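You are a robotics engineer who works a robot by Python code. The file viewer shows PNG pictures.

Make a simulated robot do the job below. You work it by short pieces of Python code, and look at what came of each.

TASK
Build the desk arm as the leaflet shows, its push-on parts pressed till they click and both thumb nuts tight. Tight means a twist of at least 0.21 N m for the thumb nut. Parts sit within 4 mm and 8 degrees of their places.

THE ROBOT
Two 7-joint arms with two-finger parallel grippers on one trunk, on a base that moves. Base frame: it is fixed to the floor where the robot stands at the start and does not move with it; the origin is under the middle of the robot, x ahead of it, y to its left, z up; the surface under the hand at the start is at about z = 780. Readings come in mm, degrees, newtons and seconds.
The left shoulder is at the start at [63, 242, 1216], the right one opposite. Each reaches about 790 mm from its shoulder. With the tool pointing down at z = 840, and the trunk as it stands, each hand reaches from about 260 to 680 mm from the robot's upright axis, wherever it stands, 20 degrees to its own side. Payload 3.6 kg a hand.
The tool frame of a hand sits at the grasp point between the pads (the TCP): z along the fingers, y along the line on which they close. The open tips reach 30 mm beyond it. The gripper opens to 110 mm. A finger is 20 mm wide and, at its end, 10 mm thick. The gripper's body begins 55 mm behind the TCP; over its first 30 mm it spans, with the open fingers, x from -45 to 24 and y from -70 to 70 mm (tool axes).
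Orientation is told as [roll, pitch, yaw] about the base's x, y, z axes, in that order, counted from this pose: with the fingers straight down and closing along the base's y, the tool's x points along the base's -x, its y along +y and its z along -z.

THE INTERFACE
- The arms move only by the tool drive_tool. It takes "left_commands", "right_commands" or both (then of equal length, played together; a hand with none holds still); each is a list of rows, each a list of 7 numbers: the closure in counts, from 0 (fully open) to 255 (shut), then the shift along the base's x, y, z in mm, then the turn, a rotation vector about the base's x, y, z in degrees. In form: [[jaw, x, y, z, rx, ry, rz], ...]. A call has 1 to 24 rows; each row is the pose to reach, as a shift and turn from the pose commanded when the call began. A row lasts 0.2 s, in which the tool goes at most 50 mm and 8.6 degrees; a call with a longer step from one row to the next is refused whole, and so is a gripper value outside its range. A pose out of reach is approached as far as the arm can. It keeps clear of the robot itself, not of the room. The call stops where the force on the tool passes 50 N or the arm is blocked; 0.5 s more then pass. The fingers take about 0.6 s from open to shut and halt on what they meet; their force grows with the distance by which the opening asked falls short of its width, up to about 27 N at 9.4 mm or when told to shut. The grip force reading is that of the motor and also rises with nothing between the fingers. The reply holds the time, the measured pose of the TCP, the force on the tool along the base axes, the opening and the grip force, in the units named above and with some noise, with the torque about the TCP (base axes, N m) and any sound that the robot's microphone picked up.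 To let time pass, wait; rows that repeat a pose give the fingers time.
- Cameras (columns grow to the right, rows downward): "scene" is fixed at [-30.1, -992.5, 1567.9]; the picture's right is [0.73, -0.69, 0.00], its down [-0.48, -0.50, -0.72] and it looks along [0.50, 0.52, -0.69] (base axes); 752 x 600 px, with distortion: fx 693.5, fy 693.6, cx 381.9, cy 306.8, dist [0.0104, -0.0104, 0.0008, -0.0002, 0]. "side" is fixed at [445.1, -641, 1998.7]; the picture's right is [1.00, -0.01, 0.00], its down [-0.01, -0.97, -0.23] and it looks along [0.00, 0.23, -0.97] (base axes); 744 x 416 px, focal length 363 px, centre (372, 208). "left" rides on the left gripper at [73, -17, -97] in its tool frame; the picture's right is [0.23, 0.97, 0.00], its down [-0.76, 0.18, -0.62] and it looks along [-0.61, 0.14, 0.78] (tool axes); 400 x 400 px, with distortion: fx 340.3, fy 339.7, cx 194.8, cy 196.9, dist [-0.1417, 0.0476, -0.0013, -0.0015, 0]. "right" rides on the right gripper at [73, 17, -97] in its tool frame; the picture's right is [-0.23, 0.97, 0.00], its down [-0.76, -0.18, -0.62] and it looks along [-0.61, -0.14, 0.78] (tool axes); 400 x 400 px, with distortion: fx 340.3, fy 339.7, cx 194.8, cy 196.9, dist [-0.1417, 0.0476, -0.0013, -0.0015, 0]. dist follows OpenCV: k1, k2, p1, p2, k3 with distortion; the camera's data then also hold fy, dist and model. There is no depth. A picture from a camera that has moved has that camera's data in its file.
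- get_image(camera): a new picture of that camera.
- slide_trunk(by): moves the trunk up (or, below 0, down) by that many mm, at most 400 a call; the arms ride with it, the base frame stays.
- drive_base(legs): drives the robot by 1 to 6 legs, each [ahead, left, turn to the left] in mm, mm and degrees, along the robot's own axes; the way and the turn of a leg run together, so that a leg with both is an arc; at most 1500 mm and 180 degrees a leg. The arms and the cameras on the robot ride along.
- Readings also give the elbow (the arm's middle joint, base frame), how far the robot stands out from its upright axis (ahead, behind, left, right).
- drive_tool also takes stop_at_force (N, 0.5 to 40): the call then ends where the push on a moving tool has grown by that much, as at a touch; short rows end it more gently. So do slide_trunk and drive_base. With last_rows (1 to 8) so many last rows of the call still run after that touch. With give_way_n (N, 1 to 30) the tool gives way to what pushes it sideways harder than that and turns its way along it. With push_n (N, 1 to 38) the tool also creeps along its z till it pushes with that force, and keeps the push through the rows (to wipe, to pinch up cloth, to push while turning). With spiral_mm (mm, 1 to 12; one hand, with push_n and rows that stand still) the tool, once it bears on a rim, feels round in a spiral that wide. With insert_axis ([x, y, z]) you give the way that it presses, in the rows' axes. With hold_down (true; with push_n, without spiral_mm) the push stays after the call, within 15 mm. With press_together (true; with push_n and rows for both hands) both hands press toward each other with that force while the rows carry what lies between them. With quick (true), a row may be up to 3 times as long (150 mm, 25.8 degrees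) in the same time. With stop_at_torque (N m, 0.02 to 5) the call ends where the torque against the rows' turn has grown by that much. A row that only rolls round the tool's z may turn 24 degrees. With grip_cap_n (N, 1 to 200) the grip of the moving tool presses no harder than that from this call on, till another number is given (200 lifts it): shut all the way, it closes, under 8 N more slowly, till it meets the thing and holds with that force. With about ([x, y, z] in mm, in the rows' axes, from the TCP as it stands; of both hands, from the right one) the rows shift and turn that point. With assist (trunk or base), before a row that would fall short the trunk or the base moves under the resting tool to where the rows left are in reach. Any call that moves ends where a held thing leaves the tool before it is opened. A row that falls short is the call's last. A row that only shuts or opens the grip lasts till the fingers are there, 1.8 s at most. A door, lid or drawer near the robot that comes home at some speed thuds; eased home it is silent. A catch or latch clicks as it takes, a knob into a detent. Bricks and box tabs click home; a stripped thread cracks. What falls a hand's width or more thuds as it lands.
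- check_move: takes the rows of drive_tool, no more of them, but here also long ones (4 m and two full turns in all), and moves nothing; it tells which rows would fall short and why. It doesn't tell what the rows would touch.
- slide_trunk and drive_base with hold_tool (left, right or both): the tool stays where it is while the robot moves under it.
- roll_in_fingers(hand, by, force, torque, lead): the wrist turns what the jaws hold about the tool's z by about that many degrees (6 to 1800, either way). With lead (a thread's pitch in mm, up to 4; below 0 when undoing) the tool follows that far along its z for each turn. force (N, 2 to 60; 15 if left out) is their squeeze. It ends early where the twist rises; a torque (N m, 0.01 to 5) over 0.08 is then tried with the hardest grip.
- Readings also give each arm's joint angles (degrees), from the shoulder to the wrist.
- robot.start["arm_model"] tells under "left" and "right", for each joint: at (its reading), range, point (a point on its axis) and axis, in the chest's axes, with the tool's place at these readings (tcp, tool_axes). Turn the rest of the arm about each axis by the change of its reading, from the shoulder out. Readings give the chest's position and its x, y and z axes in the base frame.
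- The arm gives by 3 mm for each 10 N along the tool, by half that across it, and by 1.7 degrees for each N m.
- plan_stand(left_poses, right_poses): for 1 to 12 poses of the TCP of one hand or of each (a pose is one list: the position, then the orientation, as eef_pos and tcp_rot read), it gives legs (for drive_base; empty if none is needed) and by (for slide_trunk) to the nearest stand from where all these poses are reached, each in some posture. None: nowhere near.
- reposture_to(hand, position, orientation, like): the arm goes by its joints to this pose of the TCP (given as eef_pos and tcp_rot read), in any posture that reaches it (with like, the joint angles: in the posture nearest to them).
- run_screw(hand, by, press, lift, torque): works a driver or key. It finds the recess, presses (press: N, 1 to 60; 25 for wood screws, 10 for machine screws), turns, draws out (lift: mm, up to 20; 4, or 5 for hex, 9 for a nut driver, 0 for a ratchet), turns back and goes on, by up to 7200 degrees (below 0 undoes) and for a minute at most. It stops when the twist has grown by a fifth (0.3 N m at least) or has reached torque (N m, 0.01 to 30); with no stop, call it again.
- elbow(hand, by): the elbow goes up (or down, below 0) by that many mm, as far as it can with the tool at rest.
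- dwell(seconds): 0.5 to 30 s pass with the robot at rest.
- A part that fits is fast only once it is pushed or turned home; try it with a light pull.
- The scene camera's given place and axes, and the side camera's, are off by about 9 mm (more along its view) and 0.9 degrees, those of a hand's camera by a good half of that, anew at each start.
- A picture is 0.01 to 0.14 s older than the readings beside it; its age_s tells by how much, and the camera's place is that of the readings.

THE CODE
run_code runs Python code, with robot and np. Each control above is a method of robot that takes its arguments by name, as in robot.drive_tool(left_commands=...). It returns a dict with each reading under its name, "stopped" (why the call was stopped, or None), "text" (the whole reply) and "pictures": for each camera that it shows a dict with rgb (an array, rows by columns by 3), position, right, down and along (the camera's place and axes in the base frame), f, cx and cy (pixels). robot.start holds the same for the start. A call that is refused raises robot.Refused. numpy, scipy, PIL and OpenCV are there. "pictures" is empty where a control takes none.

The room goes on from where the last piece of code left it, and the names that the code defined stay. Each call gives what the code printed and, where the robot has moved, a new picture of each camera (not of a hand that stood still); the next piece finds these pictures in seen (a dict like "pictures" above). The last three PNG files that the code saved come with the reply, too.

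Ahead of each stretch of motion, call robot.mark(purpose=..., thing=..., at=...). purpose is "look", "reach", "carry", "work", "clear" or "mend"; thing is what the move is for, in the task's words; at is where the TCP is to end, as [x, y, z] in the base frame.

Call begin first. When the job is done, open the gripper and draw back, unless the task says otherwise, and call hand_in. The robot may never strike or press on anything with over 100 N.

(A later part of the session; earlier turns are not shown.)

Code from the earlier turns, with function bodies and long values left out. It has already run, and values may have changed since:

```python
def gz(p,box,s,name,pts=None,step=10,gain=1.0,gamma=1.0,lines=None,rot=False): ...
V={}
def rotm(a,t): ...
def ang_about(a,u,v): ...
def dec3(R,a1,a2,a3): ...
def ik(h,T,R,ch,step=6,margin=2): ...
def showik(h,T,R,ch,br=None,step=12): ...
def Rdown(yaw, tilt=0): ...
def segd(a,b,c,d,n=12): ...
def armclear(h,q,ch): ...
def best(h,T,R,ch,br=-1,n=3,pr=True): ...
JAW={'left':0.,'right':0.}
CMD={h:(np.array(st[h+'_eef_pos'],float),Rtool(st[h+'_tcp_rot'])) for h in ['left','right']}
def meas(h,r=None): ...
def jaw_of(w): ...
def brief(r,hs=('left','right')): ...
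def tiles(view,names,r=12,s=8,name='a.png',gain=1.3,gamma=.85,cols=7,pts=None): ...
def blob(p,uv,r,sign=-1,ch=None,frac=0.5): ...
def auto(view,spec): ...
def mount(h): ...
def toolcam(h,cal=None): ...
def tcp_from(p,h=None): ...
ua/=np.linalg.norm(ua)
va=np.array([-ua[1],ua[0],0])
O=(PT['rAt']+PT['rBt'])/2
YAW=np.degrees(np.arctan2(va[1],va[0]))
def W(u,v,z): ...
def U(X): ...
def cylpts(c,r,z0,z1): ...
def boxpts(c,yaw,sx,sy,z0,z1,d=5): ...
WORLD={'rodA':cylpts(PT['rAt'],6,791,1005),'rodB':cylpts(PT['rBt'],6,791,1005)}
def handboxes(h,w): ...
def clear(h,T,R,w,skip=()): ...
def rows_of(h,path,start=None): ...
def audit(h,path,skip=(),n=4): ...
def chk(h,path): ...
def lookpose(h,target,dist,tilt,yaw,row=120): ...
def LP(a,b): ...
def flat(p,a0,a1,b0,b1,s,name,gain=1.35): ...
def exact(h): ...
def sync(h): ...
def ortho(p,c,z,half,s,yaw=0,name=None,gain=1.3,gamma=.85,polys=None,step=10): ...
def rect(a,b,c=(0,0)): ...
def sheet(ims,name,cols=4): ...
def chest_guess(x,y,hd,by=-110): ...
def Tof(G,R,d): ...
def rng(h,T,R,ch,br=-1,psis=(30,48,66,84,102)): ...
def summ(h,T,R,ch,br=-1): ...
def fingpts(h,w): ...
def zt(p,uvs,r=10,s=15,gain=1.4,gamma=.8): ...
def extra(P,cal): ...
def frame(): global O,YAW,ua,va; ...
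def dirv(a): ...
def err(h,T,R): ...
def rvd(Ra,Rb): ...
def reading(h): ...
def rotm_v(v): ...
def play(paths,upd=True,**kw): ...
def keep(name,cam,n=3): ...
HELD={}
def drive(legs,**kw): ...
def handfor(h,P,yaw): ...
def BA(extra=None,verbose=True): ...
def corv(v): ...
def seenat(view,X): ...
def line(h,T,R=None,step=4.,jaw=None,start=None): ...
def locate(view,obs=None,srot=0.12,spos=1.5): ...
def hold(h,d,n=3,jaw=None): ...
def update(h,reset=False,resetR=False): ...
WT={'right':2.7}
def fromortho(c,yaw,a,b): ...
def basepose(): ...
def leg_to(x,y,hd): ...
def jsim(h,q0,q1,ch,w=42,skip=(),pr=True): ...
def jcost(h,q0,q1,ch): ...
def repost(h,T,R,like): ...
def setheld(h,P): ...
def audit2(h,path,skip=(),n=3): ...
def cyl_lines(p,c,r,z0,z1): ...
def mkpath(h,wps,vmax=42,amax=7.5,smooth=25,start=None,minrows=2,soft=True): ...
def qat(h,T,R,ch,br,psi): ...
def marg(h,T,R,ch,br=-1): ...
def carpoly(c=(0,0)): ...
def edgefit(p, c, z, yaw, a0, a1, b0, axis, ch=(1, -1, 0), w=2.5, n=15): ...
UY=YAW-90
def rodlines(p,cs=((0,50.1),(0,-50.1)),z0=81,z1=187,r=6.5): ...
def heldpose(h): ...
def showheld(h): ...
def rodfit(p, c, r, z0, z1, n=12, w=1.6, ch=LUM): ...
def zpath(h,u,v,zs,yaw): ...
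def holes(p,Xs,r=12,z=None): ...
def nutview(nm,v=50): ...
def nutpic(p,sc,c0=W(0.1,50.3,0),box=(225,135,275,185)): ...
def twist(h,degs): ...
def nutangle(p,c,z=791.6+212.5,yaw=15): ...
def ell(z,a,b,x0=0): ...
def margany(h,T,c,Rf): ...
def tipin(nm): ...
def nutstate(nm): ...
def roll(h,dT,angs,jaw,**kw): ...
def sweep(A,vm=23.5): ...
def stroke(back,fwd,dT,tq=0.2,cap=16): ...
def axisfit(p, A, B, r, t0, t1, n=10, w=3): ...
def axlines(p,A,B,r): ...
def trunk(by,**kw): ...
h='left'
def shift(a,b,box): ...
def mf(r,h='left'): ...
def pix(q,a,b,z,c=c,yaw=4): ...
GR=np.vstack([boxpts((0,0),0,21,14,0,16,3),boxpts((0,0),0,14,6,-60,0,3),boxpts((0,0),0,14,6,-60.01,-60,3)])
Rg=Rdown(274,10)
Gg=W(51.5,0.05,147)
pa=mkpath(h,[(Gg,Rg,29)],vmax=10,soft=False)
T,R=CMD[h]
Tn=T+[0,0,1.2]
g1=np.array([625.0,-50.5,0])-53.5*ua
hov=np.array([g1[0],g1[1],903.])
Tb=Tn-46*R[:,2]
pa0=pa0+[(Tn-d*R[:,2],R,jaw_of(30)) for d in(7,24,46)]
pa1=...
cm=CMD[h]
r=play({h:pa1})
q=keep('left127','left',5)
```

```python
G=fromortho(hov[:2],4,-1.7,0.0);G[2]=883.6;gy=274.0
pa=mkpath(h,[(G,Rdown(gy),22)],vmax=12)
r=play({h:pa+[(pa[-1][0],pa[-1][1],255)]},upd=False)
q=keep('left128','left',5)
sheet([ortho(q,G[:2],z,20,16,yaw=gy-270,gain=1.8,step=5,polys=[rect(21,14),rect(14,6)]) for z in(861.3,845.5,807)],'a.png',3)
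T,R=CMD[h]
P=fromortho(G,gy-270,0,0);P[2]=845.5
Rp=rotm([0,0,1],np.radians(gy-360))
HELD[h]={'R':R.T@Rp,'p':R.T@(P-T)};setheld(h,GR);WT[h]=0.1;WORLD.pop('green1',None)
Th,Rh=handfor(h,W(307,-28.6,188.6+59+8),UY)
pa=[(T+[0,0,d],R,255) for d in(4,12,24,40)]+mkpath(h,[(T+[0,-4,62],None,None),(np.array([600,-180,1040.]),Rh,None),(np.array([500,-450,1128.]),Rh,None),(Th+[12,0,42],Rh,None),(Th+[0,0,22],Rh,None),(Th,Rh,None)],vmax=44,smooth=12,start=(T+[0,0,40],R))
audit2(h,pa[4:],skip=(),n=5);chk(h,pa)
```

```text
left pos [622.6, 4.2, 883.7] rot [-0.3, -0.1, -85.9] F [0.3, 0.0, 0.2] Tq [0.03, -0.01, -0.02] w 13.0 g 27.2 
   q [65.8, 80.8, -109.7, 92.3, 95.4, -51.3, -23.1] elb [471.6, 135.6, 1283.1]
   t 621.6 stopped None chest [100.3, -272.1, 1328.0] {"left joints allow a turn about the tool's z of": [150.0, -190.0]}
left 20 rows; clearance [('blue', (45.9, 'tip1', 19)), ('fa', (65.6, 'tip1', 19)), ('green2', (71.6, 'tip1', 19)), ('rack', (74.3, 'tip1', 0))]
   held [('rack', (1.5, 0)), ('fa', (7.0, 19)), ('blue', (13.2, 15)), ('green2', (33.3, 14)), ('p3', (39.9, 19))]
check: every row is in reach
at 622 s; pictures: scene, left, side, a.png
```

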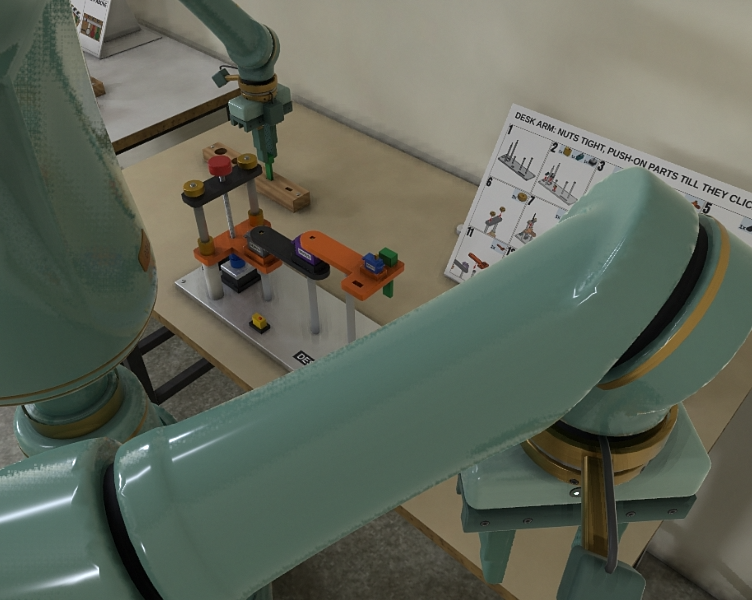

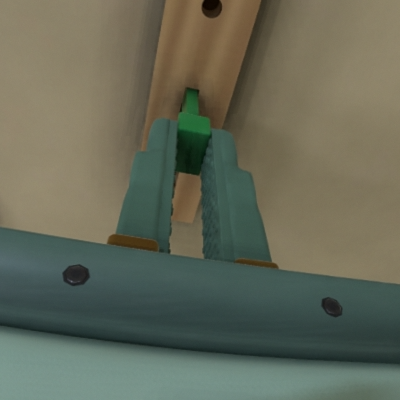

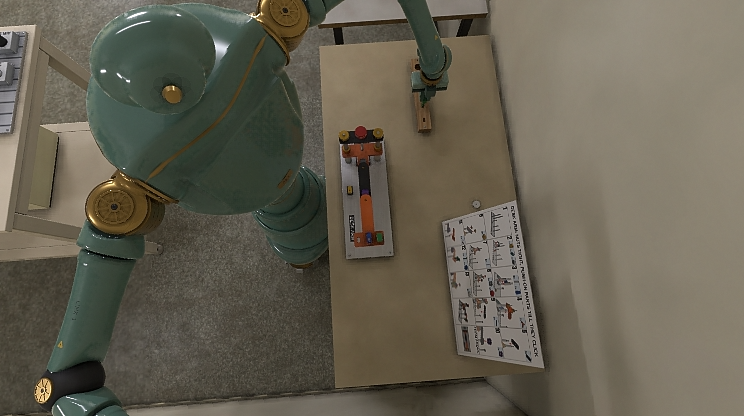

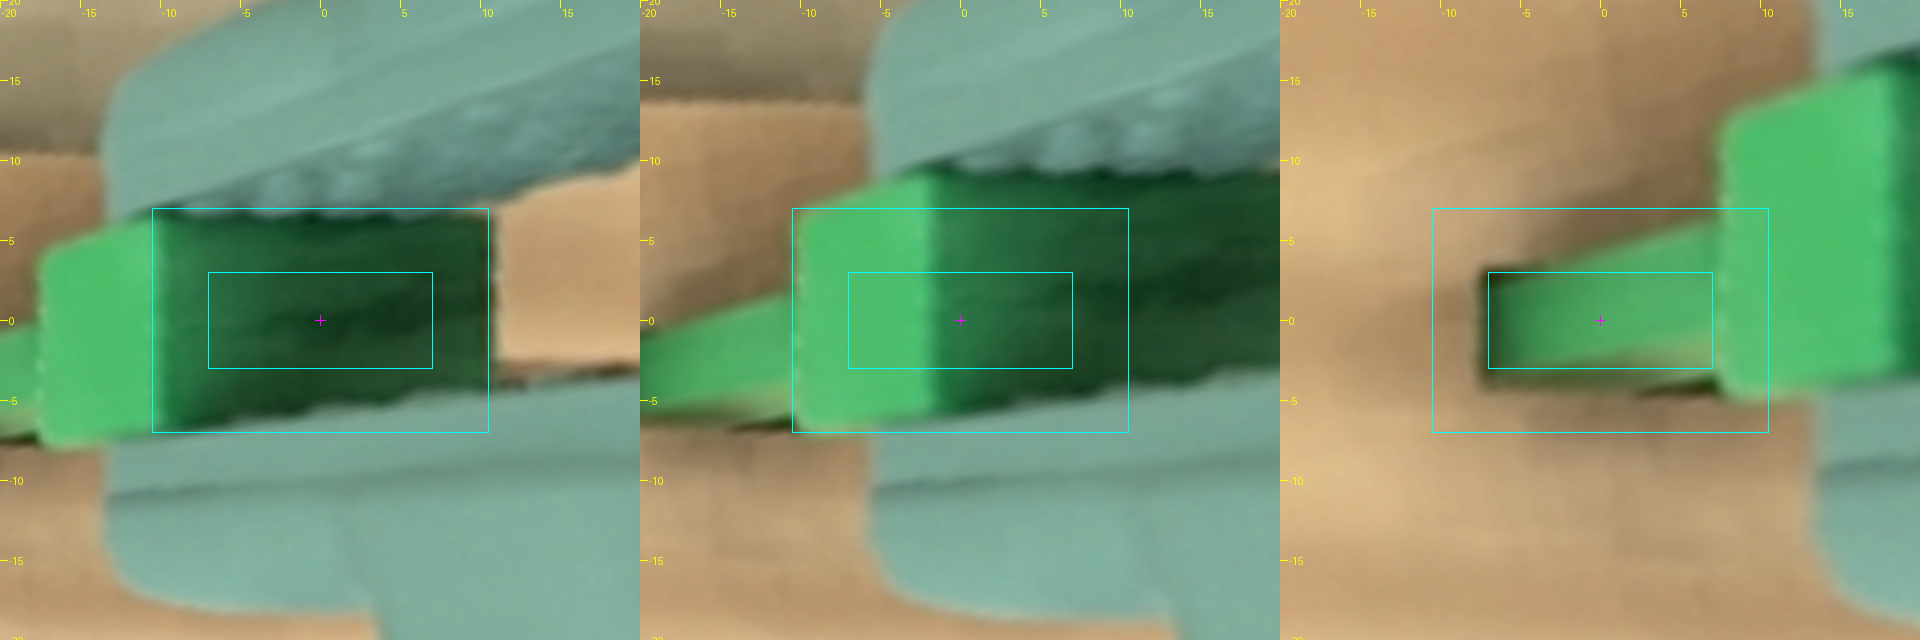

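```python
P=fromortho(G,gy-270,0.4,-0.1);P[2]=845.5
HELD[h]={'R':R.T@Rp,'p':R.T@(P-T)}
robot.mark(purpose='carry',thing='green finger',at=handfor(h,W(305,-28.6,188.6),UY)[0].round(1).tolist())
r=play({h:pa});showheld(h)
q=keep('left129','left',8);s=keep('scene129','scene',6)
P,Rp=heldpose(h)
c=W(305,-28.6,0)[:2]
sheet([ortho(q,c,O[2]+188.6,22,18,yaw=YAW,gain=1.6,step=5,polys=[rect(14.9,6.9)]),ortho(q,c,P[2]-59,22,18,yaw=YAW,gain=1.6,step=5,polys=[rect(14,6,U(P)[:2]-[305,-28.6])])],'a.png',2)
print(edgefit(q,c,O[2]+188.6,YAW,-12,12,-13,0,ch=(1,0,-1),w=3),edgefit(q,c,O[2]+188.6,YAW,-100+60,-25,12,0,ch=(1,0,-1),w=3),edgefit(q,c,O[2]+188.6,YAW,-100+70,-24,46,0,ch=(1,0,-1),w=3))
gz(s,(330,220,410,310),10,'b.png',gain=1.5,gamma=.8)
```

```text
left pos [401.9, -498.2, 1087.0] rot [-0.3, -0.1, -85.9] F [0.4, 0.6, -0.3] Tq [-0.01, -0.01, 0.0] w 13.0 g 27.1 
   q [96.5, 8.0, -103.2, 95.6, 119.7, -91.7, 61.9] elb [521.6, -243.6, 1343.3]
   t 626.7 stopped None chest [101.1, -272.9, 1327.2] {"left joints allow a turn about the tool's z of": [260.0, -150.0]}
   innov left [0.8 1.  1.5] [-0.07  0.23  0.08] k 0.62
held at [306.84 -28.27 256.5 ] yaw err 0.04 tilt(u,v) deg [-0.03  0.12]
(-12.53, 0.57, 0.04) (11.59, 1.88, 0.04) (46.35, 0.11, 0.03)
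at 627 s; pictures: scene, left, side, a.png, b.png
```

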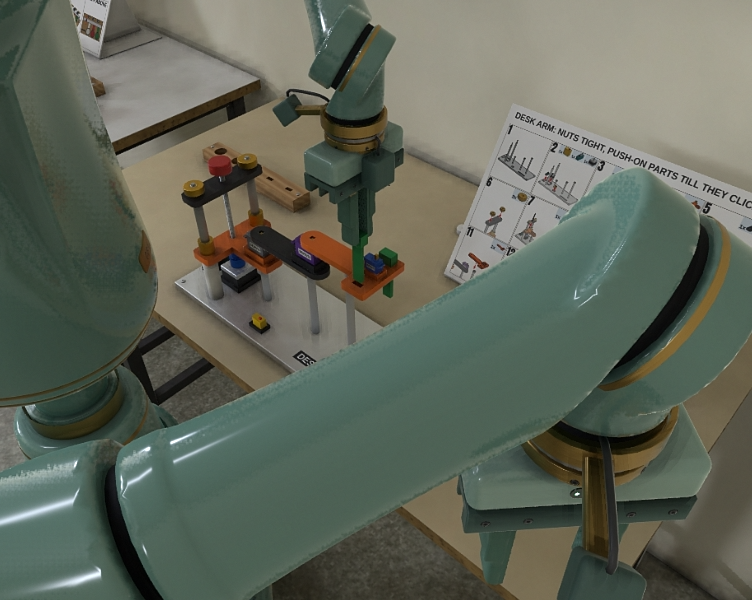

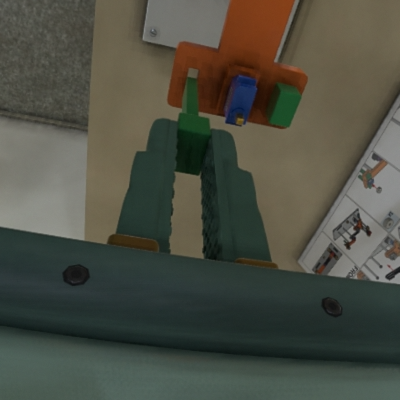

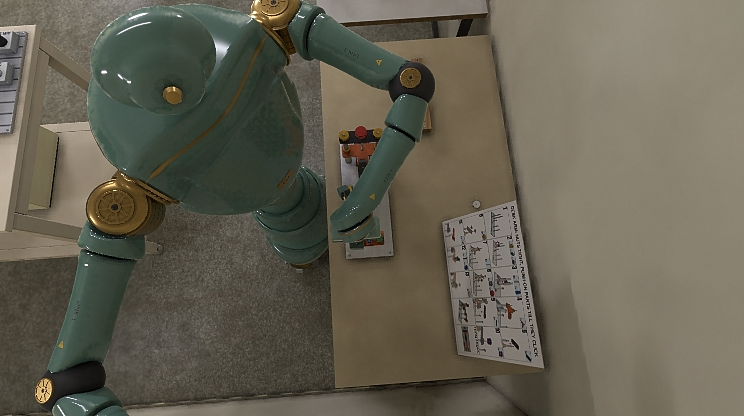

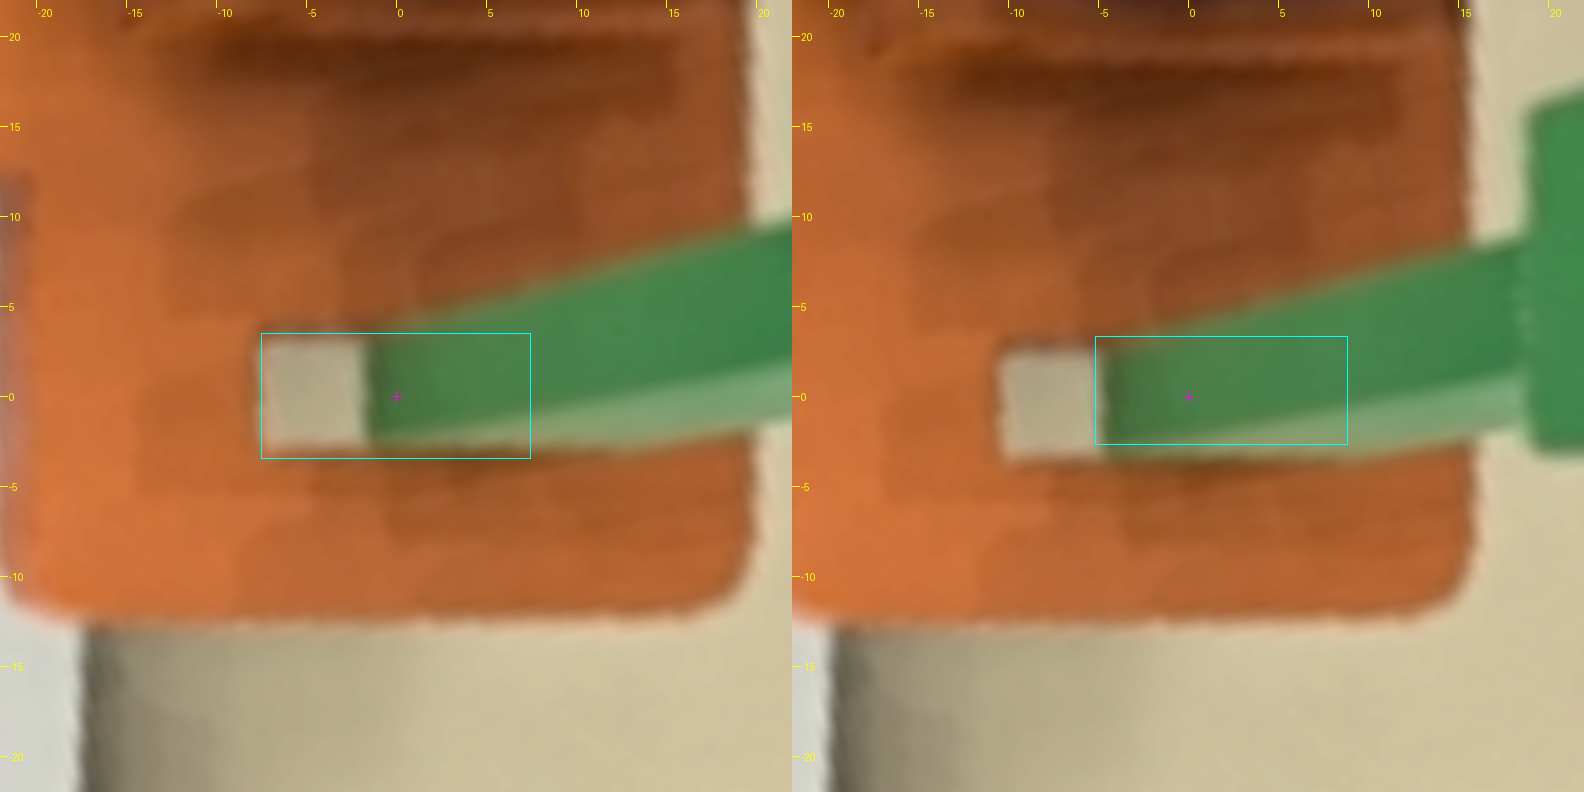

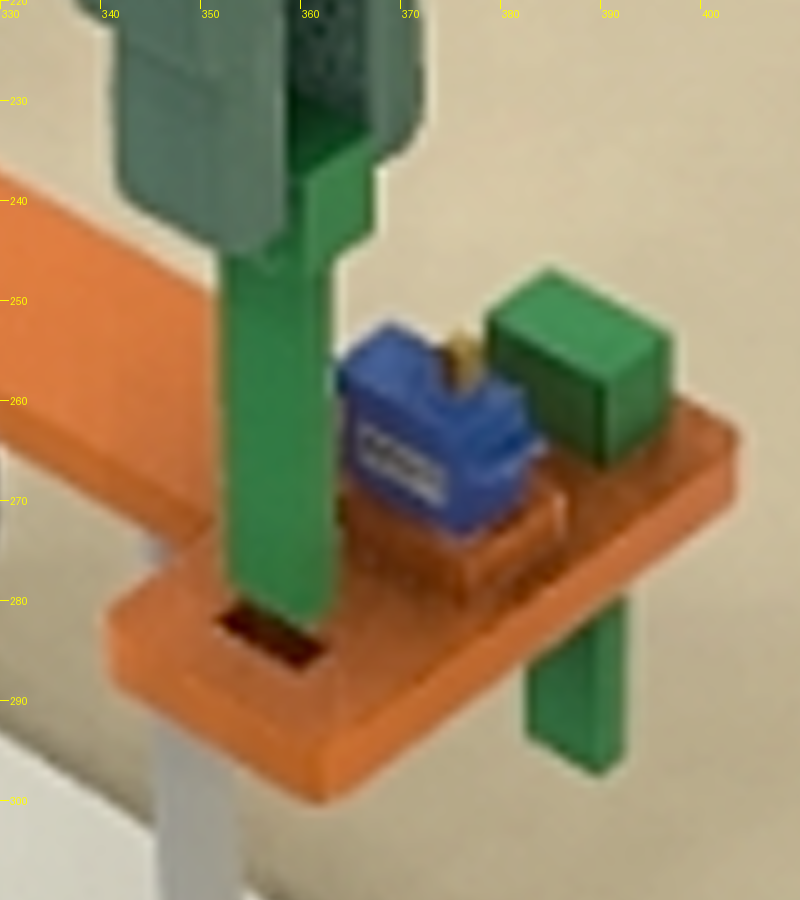

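```python
gu,gv,gyw=304.65,-27.3,UY+0.5
r=play({h:zpath(h,gu,gv,[253.5,250.5,249.3],gyw)},upd=False);showheld(h)
q=keep('left130','left',10);s=keep('scene130','scene',8)
P,Rp=heldpose(h)
c=W(304.85,-28.1,0)[:2]
sheet([ortho(q,c,O[2]+188.6,12,30,yaw=YAW+.5,gain=1.6,step=2,polys=[rect(14.9,6.9)]),ortho(q,c,P[2]-59,12,30,yaw=YAW+.5,gain=1.6,step=2,polys=[rect(14,6)])],'a.png',2)
print(edgefit(q,c,O[2]+188.6,YAW+.5,-12,12,-13,0,ch=(1,0,-1),w=3),edgefit(q,c,O[2]+188.6,YAW+.5,14,20,20,1,ch=(1,0,-1),w=2),edgefit(q,c,O[2]+188.6,YAW+.5,-9,-5,20,1,ch=(1,0,-1),w=2))
gz(s,(340,262,380,302),20,'b.png',gain=1.5,gamma=.8)
```

```text
left pos [403.0, -498.5, 1078.7] rot [-0.2, 0.0, -85.4] F [0.0, 0.8, -0.1] Tq [-0.02, 0.01, 0.04] w 13.0 g 27.3 
   q [95.7, 8.3, -103.8, 95.9, 118.5, -90.9, 62.2] elb [520.8, -240.4, 1334.1]
   t 627.7 stopped None chest [101.1, -272.9, 1327.2] {"left joints allow a turn about the tool's z of": [260.0, -150.0]}
held at [304.65 -27.3  249.3 ] yaw err 0.50 tilt(u,v) deg [-0. -0.]
(-12.62, 0.33, 0.05) (19.16, 21.6, 0.32) (20.4, 0.95, 0.05)
at 628 s; pictures: scene, left, side, a.png, b.png
```

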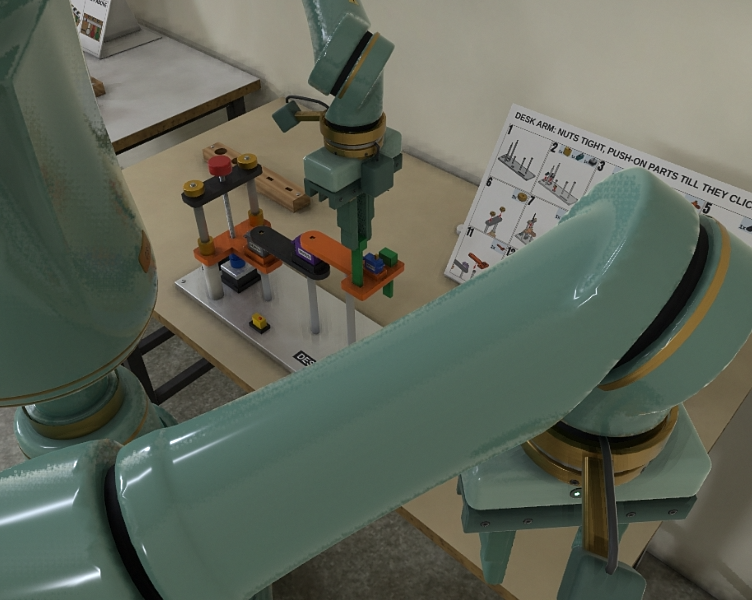

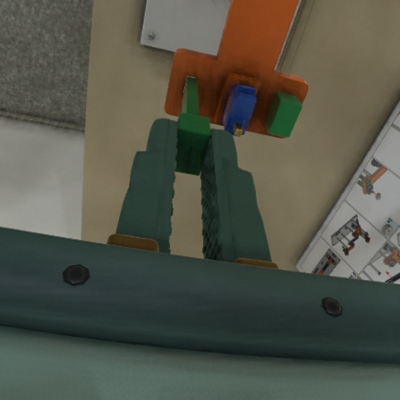

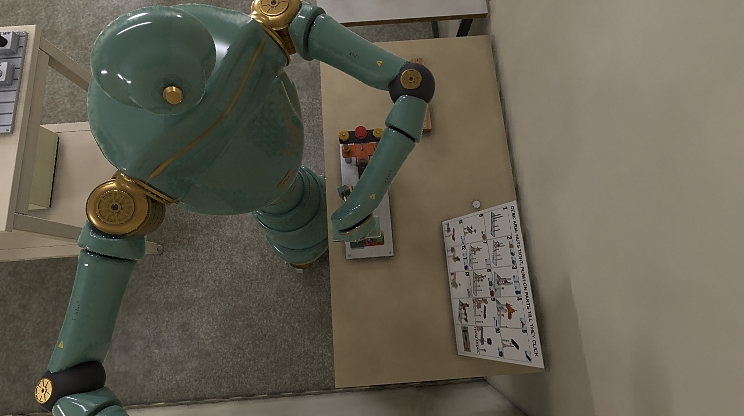

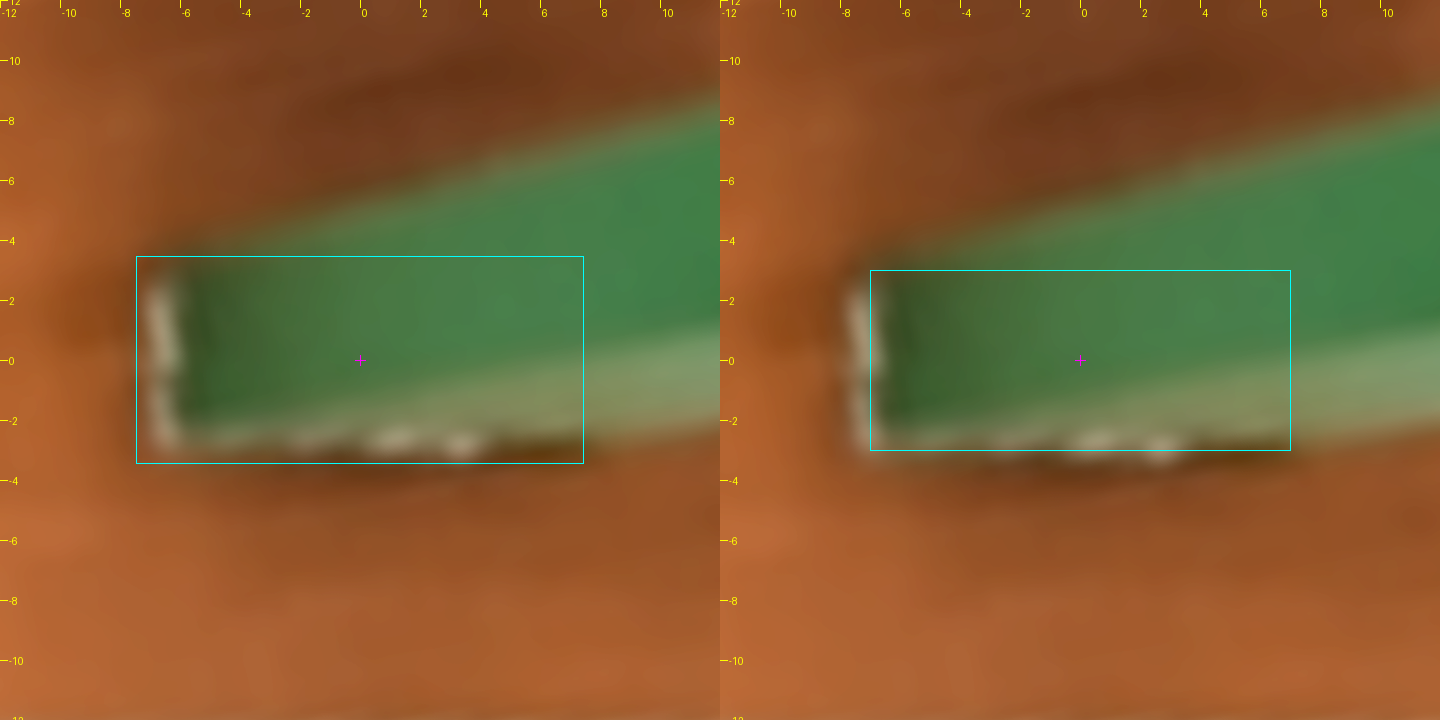

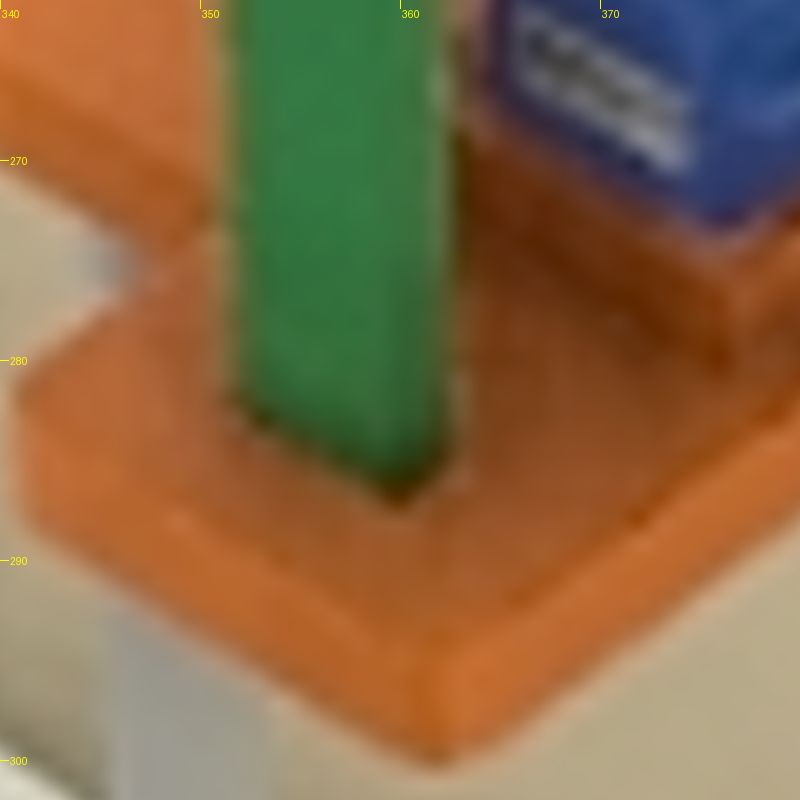

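```python
zs=[248.4,247.6,246.8,245.8,244.5,242.5,239.5,235,230,225,220,215,210,205,200,196,193,191,189.8,189.0]
pa=[(*handfor(h,W(np.interp(z,[190,245],[305.15,304.62]),np.interp(z,[190,245],[-27.7,-27.35]),z),gyw+0.1),255) for z in zs]
r=play({h:pa},stop_at_force=2.5,upd=False);showheld(h)
q=keep('left131','left',5)
gz(keep('scene131','scene',6),(300,210,430,340),8,'b.png',gain=1.6,gamma=.8)
```

```text
left pos [401.5, -498.2, 1078.0] rot [-0.2, 0.0, -85.4] F [0.3, -0.2, 0.9] Tq [-0.03, -0.06, -0.01] w 13.0 g 26.7 
   q [95.7, 8.1, -103.7, 95.8, 118.5, -90.9, 62.3] elb [519.5, -242.4, 1335.1]
   t 628.7 stopped stopped in row 3 (left hand): the force on the tool changed by as much as was asked; the commanded pose now lies on the row's line, as far along as the tool got chest [101.1, -272.9, 1327.2] {"left joints allow a turn about the tool's z of": [260.0, -150.0], 'stopped in row 3 (left hand)': "the force on the tool changed by as much as was asked; the commanded pose now lies on the row's line, as far along as the tool got"}
   innov left [-0.9 -1.1 58.9] [-0.04  0.19  0.  ] k 1.00
held at [306.2  -28.73 247.88] yaw err 0.60 tilt(u,v) deg [-0.01  0.1 ]
at 629 s; pictures: scene, side, b.png
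```

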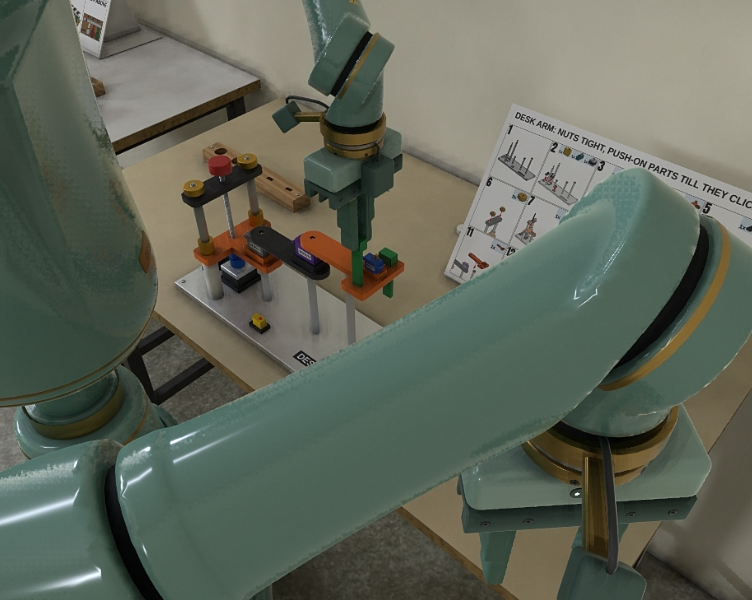

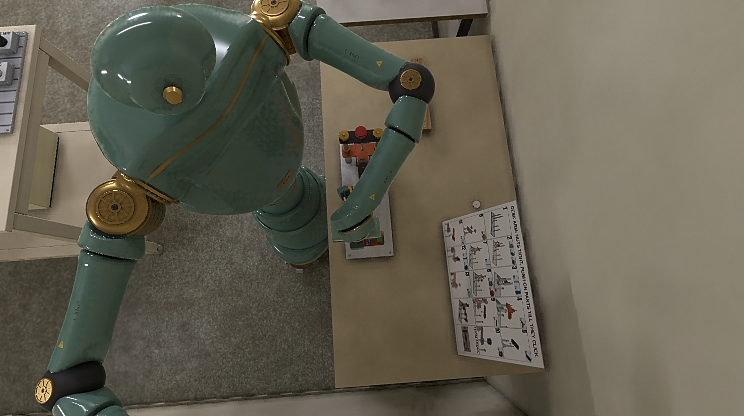

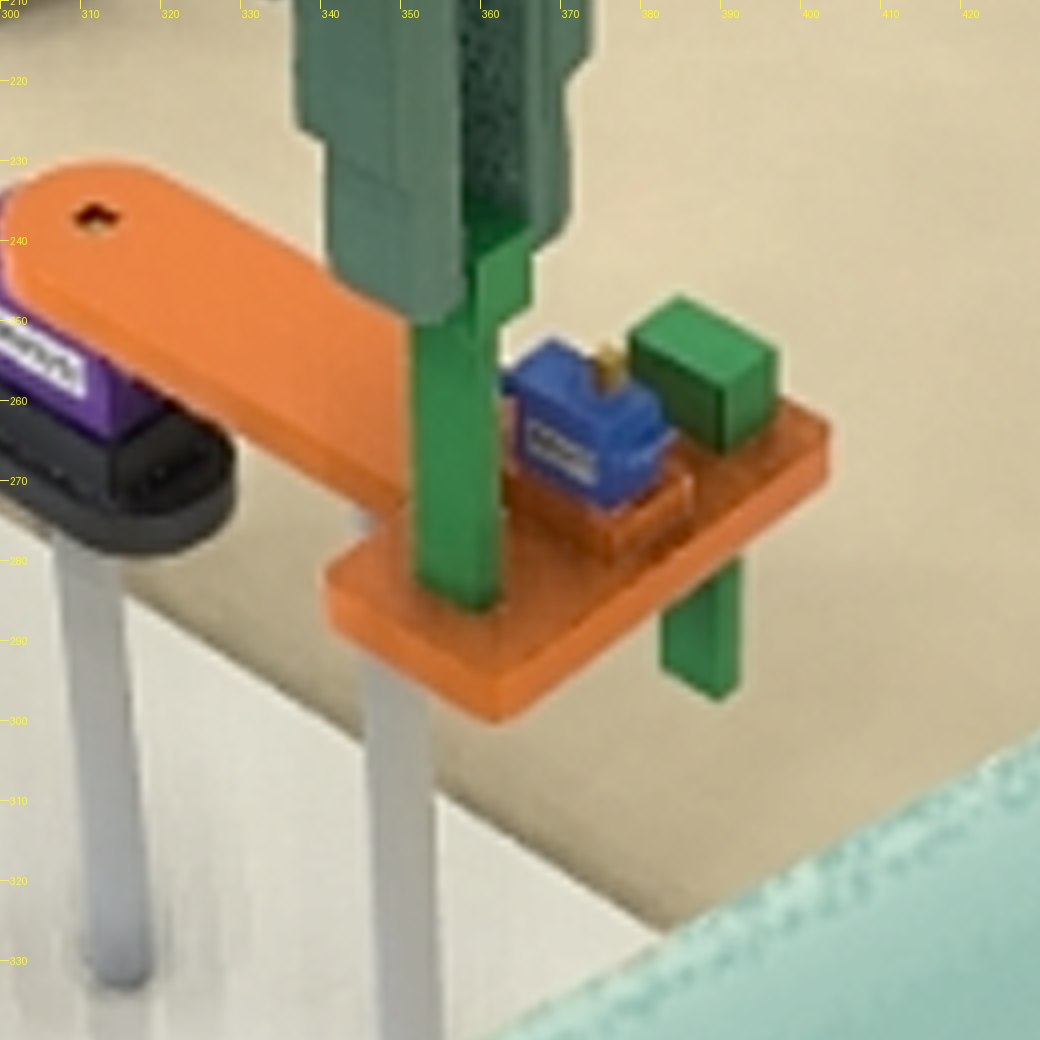

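```python
q=keep('left131','left',12)
P,Rp=heldpose(h);c=W(U(P)[0],U(P)[1],0)[:2]
i1=ortho(q,c,P[2]-59.6,12,30,yaw=YAW+.6,gain=1.7,gamma=.8,step=2,polys=[rect(14,6)])
qq=dict(q);qq['rgb']=V['left118']['rgb']
i2=ortho(qq,c,P[2]-59.6,12,30,yaw=YAW+.6,gain=1.7,gamma=.8,step=2,polys=[rect(14,6)])
sheet([i1,i2],'a.png',2)
gz(keep('scene131','scene',12),(340,262,380,302),20,'b.png',gain=1.5,gamma=.8)
print(edgefit(q,c,P[2]-59.6,YAW+.6,-12,12,-13,0,ch=(1,0,-1),w=3),edgefit(q,c,P[2]-59.6,YAW+.6,-9,-5,20,1,ch=(1,0,-1),w=2.5))
```

```text
(-12.81, 0.06, 0.06) (19.17, -0.43, 0.05)
at 629 s; pictures: a.png, b.png
```

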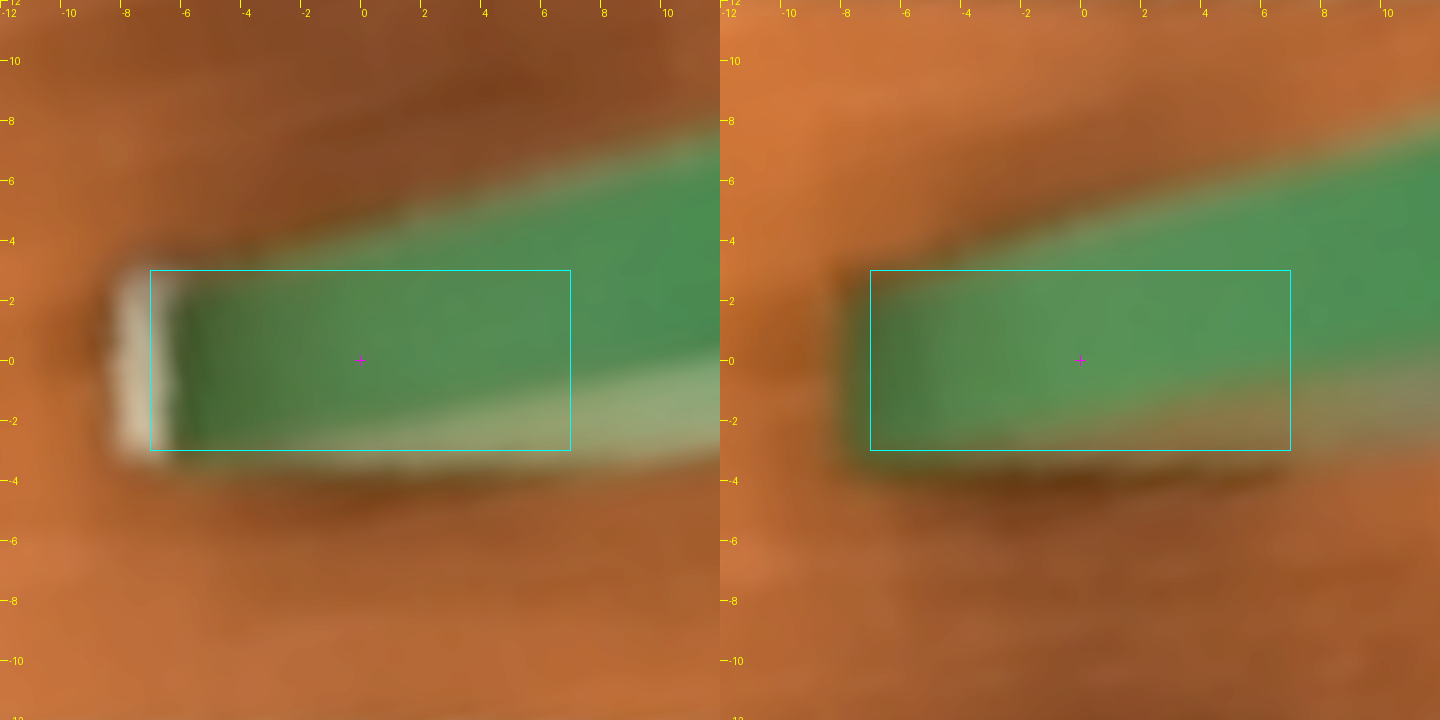

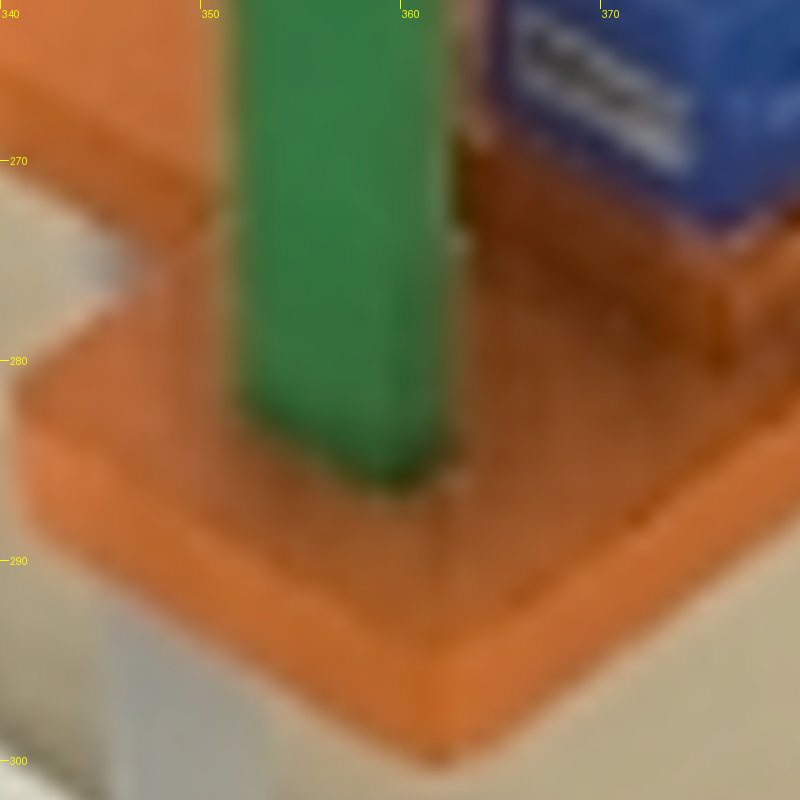

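```python
u0,v0,z0=U(heldpose(h)[0]);gu,gv=u0-1.15,v0+0.65;gyw=UY+0.6
pa=zpath(h,gu,gv,[z0+0.9,z0+0.1,z0-0.7,z0-1.5,z0-2.4,z0-3.6,z0-5.5],gyw)
zs=[239,235,230,225,220,215,210,205,200,196,193,191,189.7,188.8]
pa+=[(*handfor(h,W(np.interp(z,[190,240],[gu+0.5,gu]),np.interp(z,[190,240],[gv-0.4,gv]),z),gyw),255) for z in zs]
r=play({h:pa},stop_at_force=2.5,upd=False);showheld(h)
q=keep('left132','left',10)
P,Rp=heldpose(h);c=W(U(P)[0],U(P)[1],0)[:2]
ortho(q,c,P[2]-(59.6 if U(P)[2]>240 else 0),20,20,yaw=YAW+.6,gain=1.7,gamma=.8,step=2,polys=[rect(14,6)],name='a.png')
gz(keep('scene132','scene',6),(300,210,430,340),8,'b.png',gain=1.6,gamma=.8)
```

```text
left pos [402.7, -497.1, 1076.5] rot [-0.3, -0.3, -85.5] F [0.0, 0.1, 1.8] Tq [-0.04, 0.08, 0.03] w 13.0 g 27.2 
   q [95.7, 8.6, -103.7, 96.2, 118.2, -90.7, 62.2] elb [519.2, -238.9, 1333.2]
   t 630.5 stopped stopped in row 6 (left hand): the force on the tool changed by as much as was asked; the commanded pose now lies on the row's line, as far along as the tool got chest [101.1, -272.8, 1327.2] {"left joints allow a turn about the tool's z of": [260.0, -150.0], 'stopped in row 6 (left hand)': "the force on the tool changed by as much as was asked; the commanded pose now lies on the row's line, as far along as the tool got"}
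   innov left [ 1.5  0.6 58.4] [-0.28  0.23 -0.08] k 1.00
held at [305.1  -27.06 247.14] yaw err 0.56 tilt(u,v) deg [-0.13  0.12]
at 631 s; pictures: scene, side, a.png, b.png
```

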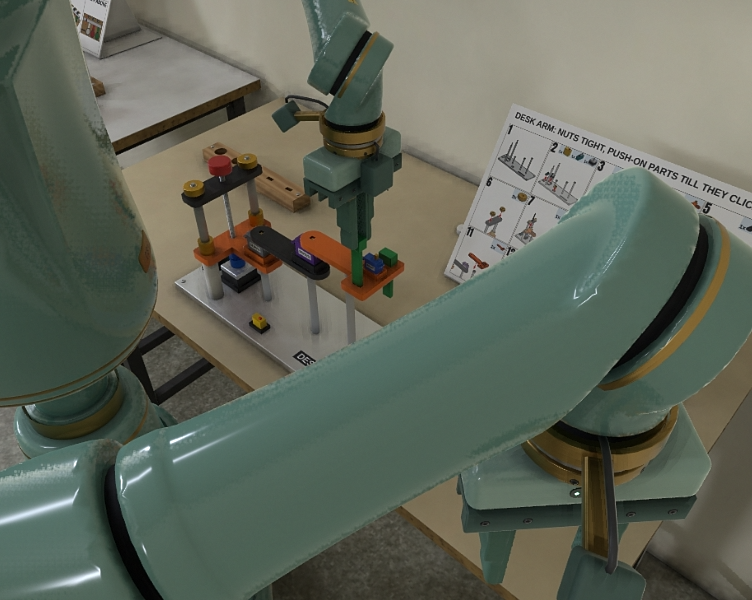

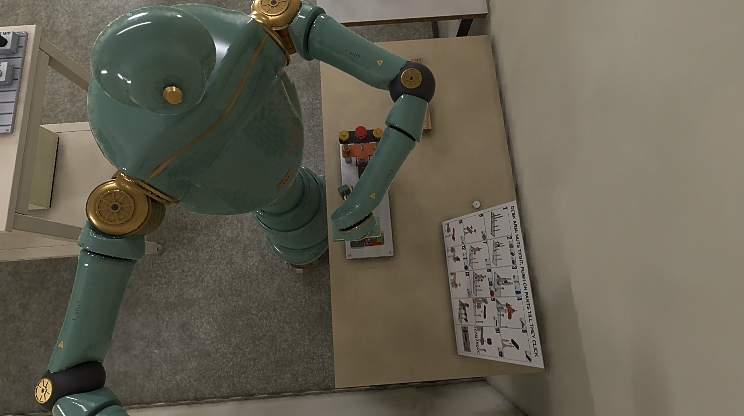

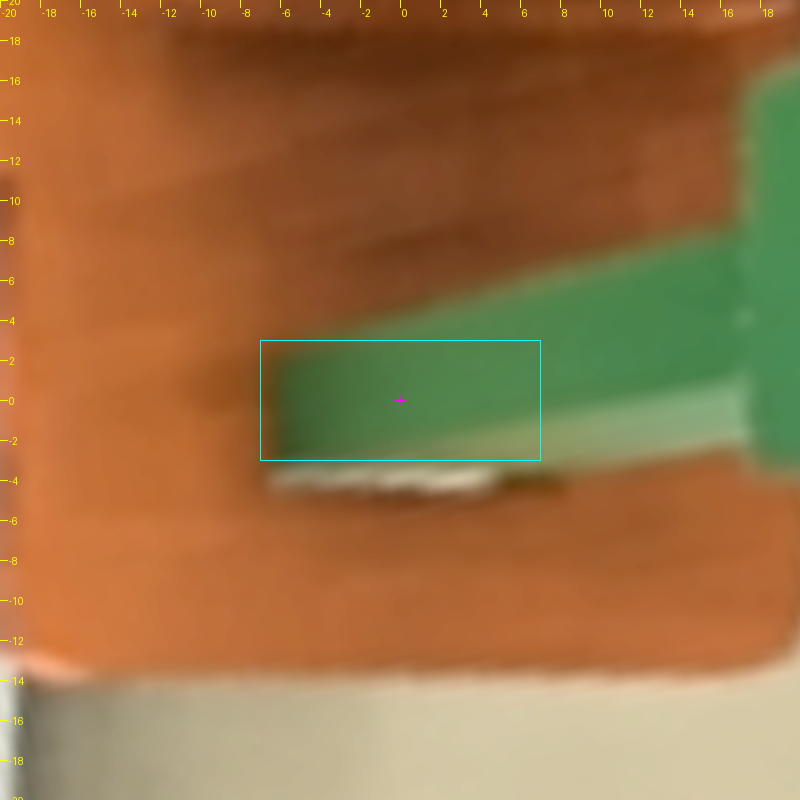

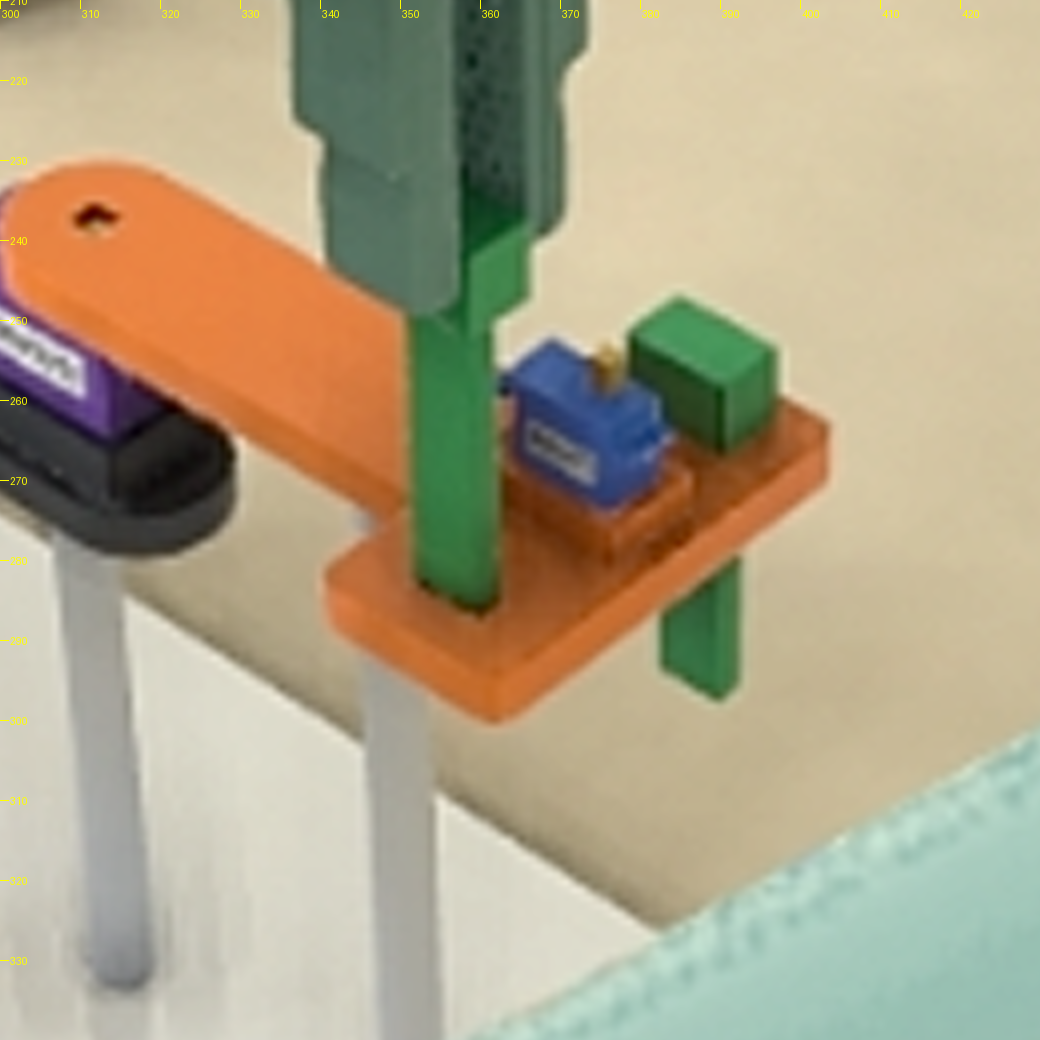

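```python
print(edgefit(q,c,P[2]-59.6,YAW+.6,-12,12,-13,0,ch=(1,0,-1),w=3),edgefit(q,c,P[2]-59.6,YAW+.6,-9,-5,20,1,ch=(1,0,-1),w=2.5))
T,R=CMD[h]
def rel(du,dv,dz): return (T+du*ua+dv*va+np.array([0,0,dz]),R,255)
pa=[rel(.22*i,-.18*i,-0.04*i) for i in(1,2,3,4)]+[rel(.85,-.7,-.5),rel(.7,-.6,-1.2),rel(.6,-.5,-2.0),rel(.55,-.5,-3.2),rel(.55,-.5,-5)]
pa+=[rel(np.interp(-d,[5,55],[.55,.9]),np.interp(-d,[5,55],[-.5,-.8]),d) for d in(-8.5,-13,-18,-23,-28,-33,-38,-43,-48,-52,-55,-57,-58.2)]
r=play({h:pa},stop_at_force=2.5,upd=False);showheld(h)
q=keep('left133','left',10)
P,Rp=heldpose(h);c=W(U(P)[0],U(P)[1],0)[:2]
ortho(q,c,P[2]-(59.6 if U(P)[2]>240 else 0),20,20,yaw=YAW+.6,gain=1.7,gamma=.8,step=2,polys=[rect(14,6)],name='a.png')
gz(keep('scene133','scene',6),(300,210,430,340),8,'b.png',gain=1.6,gamma=.8)
```

```text
(-13.85, 0.18, 0.04) (20.74, 0.63, 0.06)
left pos [402.0, -496.5, 1078.6] rot [0.0, 0.0, -85.4] F [-0.6, -0.1, 0.2] Tq [-0.06, 0.02, 0.02] w 13.0 g 27.3 
   q [95.9, 8.1, -104.0, 96.1, 118.5, -91.0, 62.7] elb [520.8, -242.9, 1335.8]
   t 632.6 stopped stopped in row 8 (left hand): the force on the tool changed by as much as was asked; the commanded pose now lies on the row's line, as far along as the tool got chest [101.1, -272.9, 1327.2] {"left joints allow a turn about the tool's z of": [260.0, -150.0], 'stopped in row 8 (left hand)': "the force on the tool changed by as much as was asked; the commanded pose now lies on the row's line, as far along as the tool got"}
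   innov left [-0.8  1.1 59.8] [ 0.17 -0.14 -0.01] k 1.00
held at [304.75 -28.47 248.69] yaw err 0.56 tilt(u,v) deg [-0.05  0.05]
at 633 s; pictures: scene, side, a.png, b.png
```

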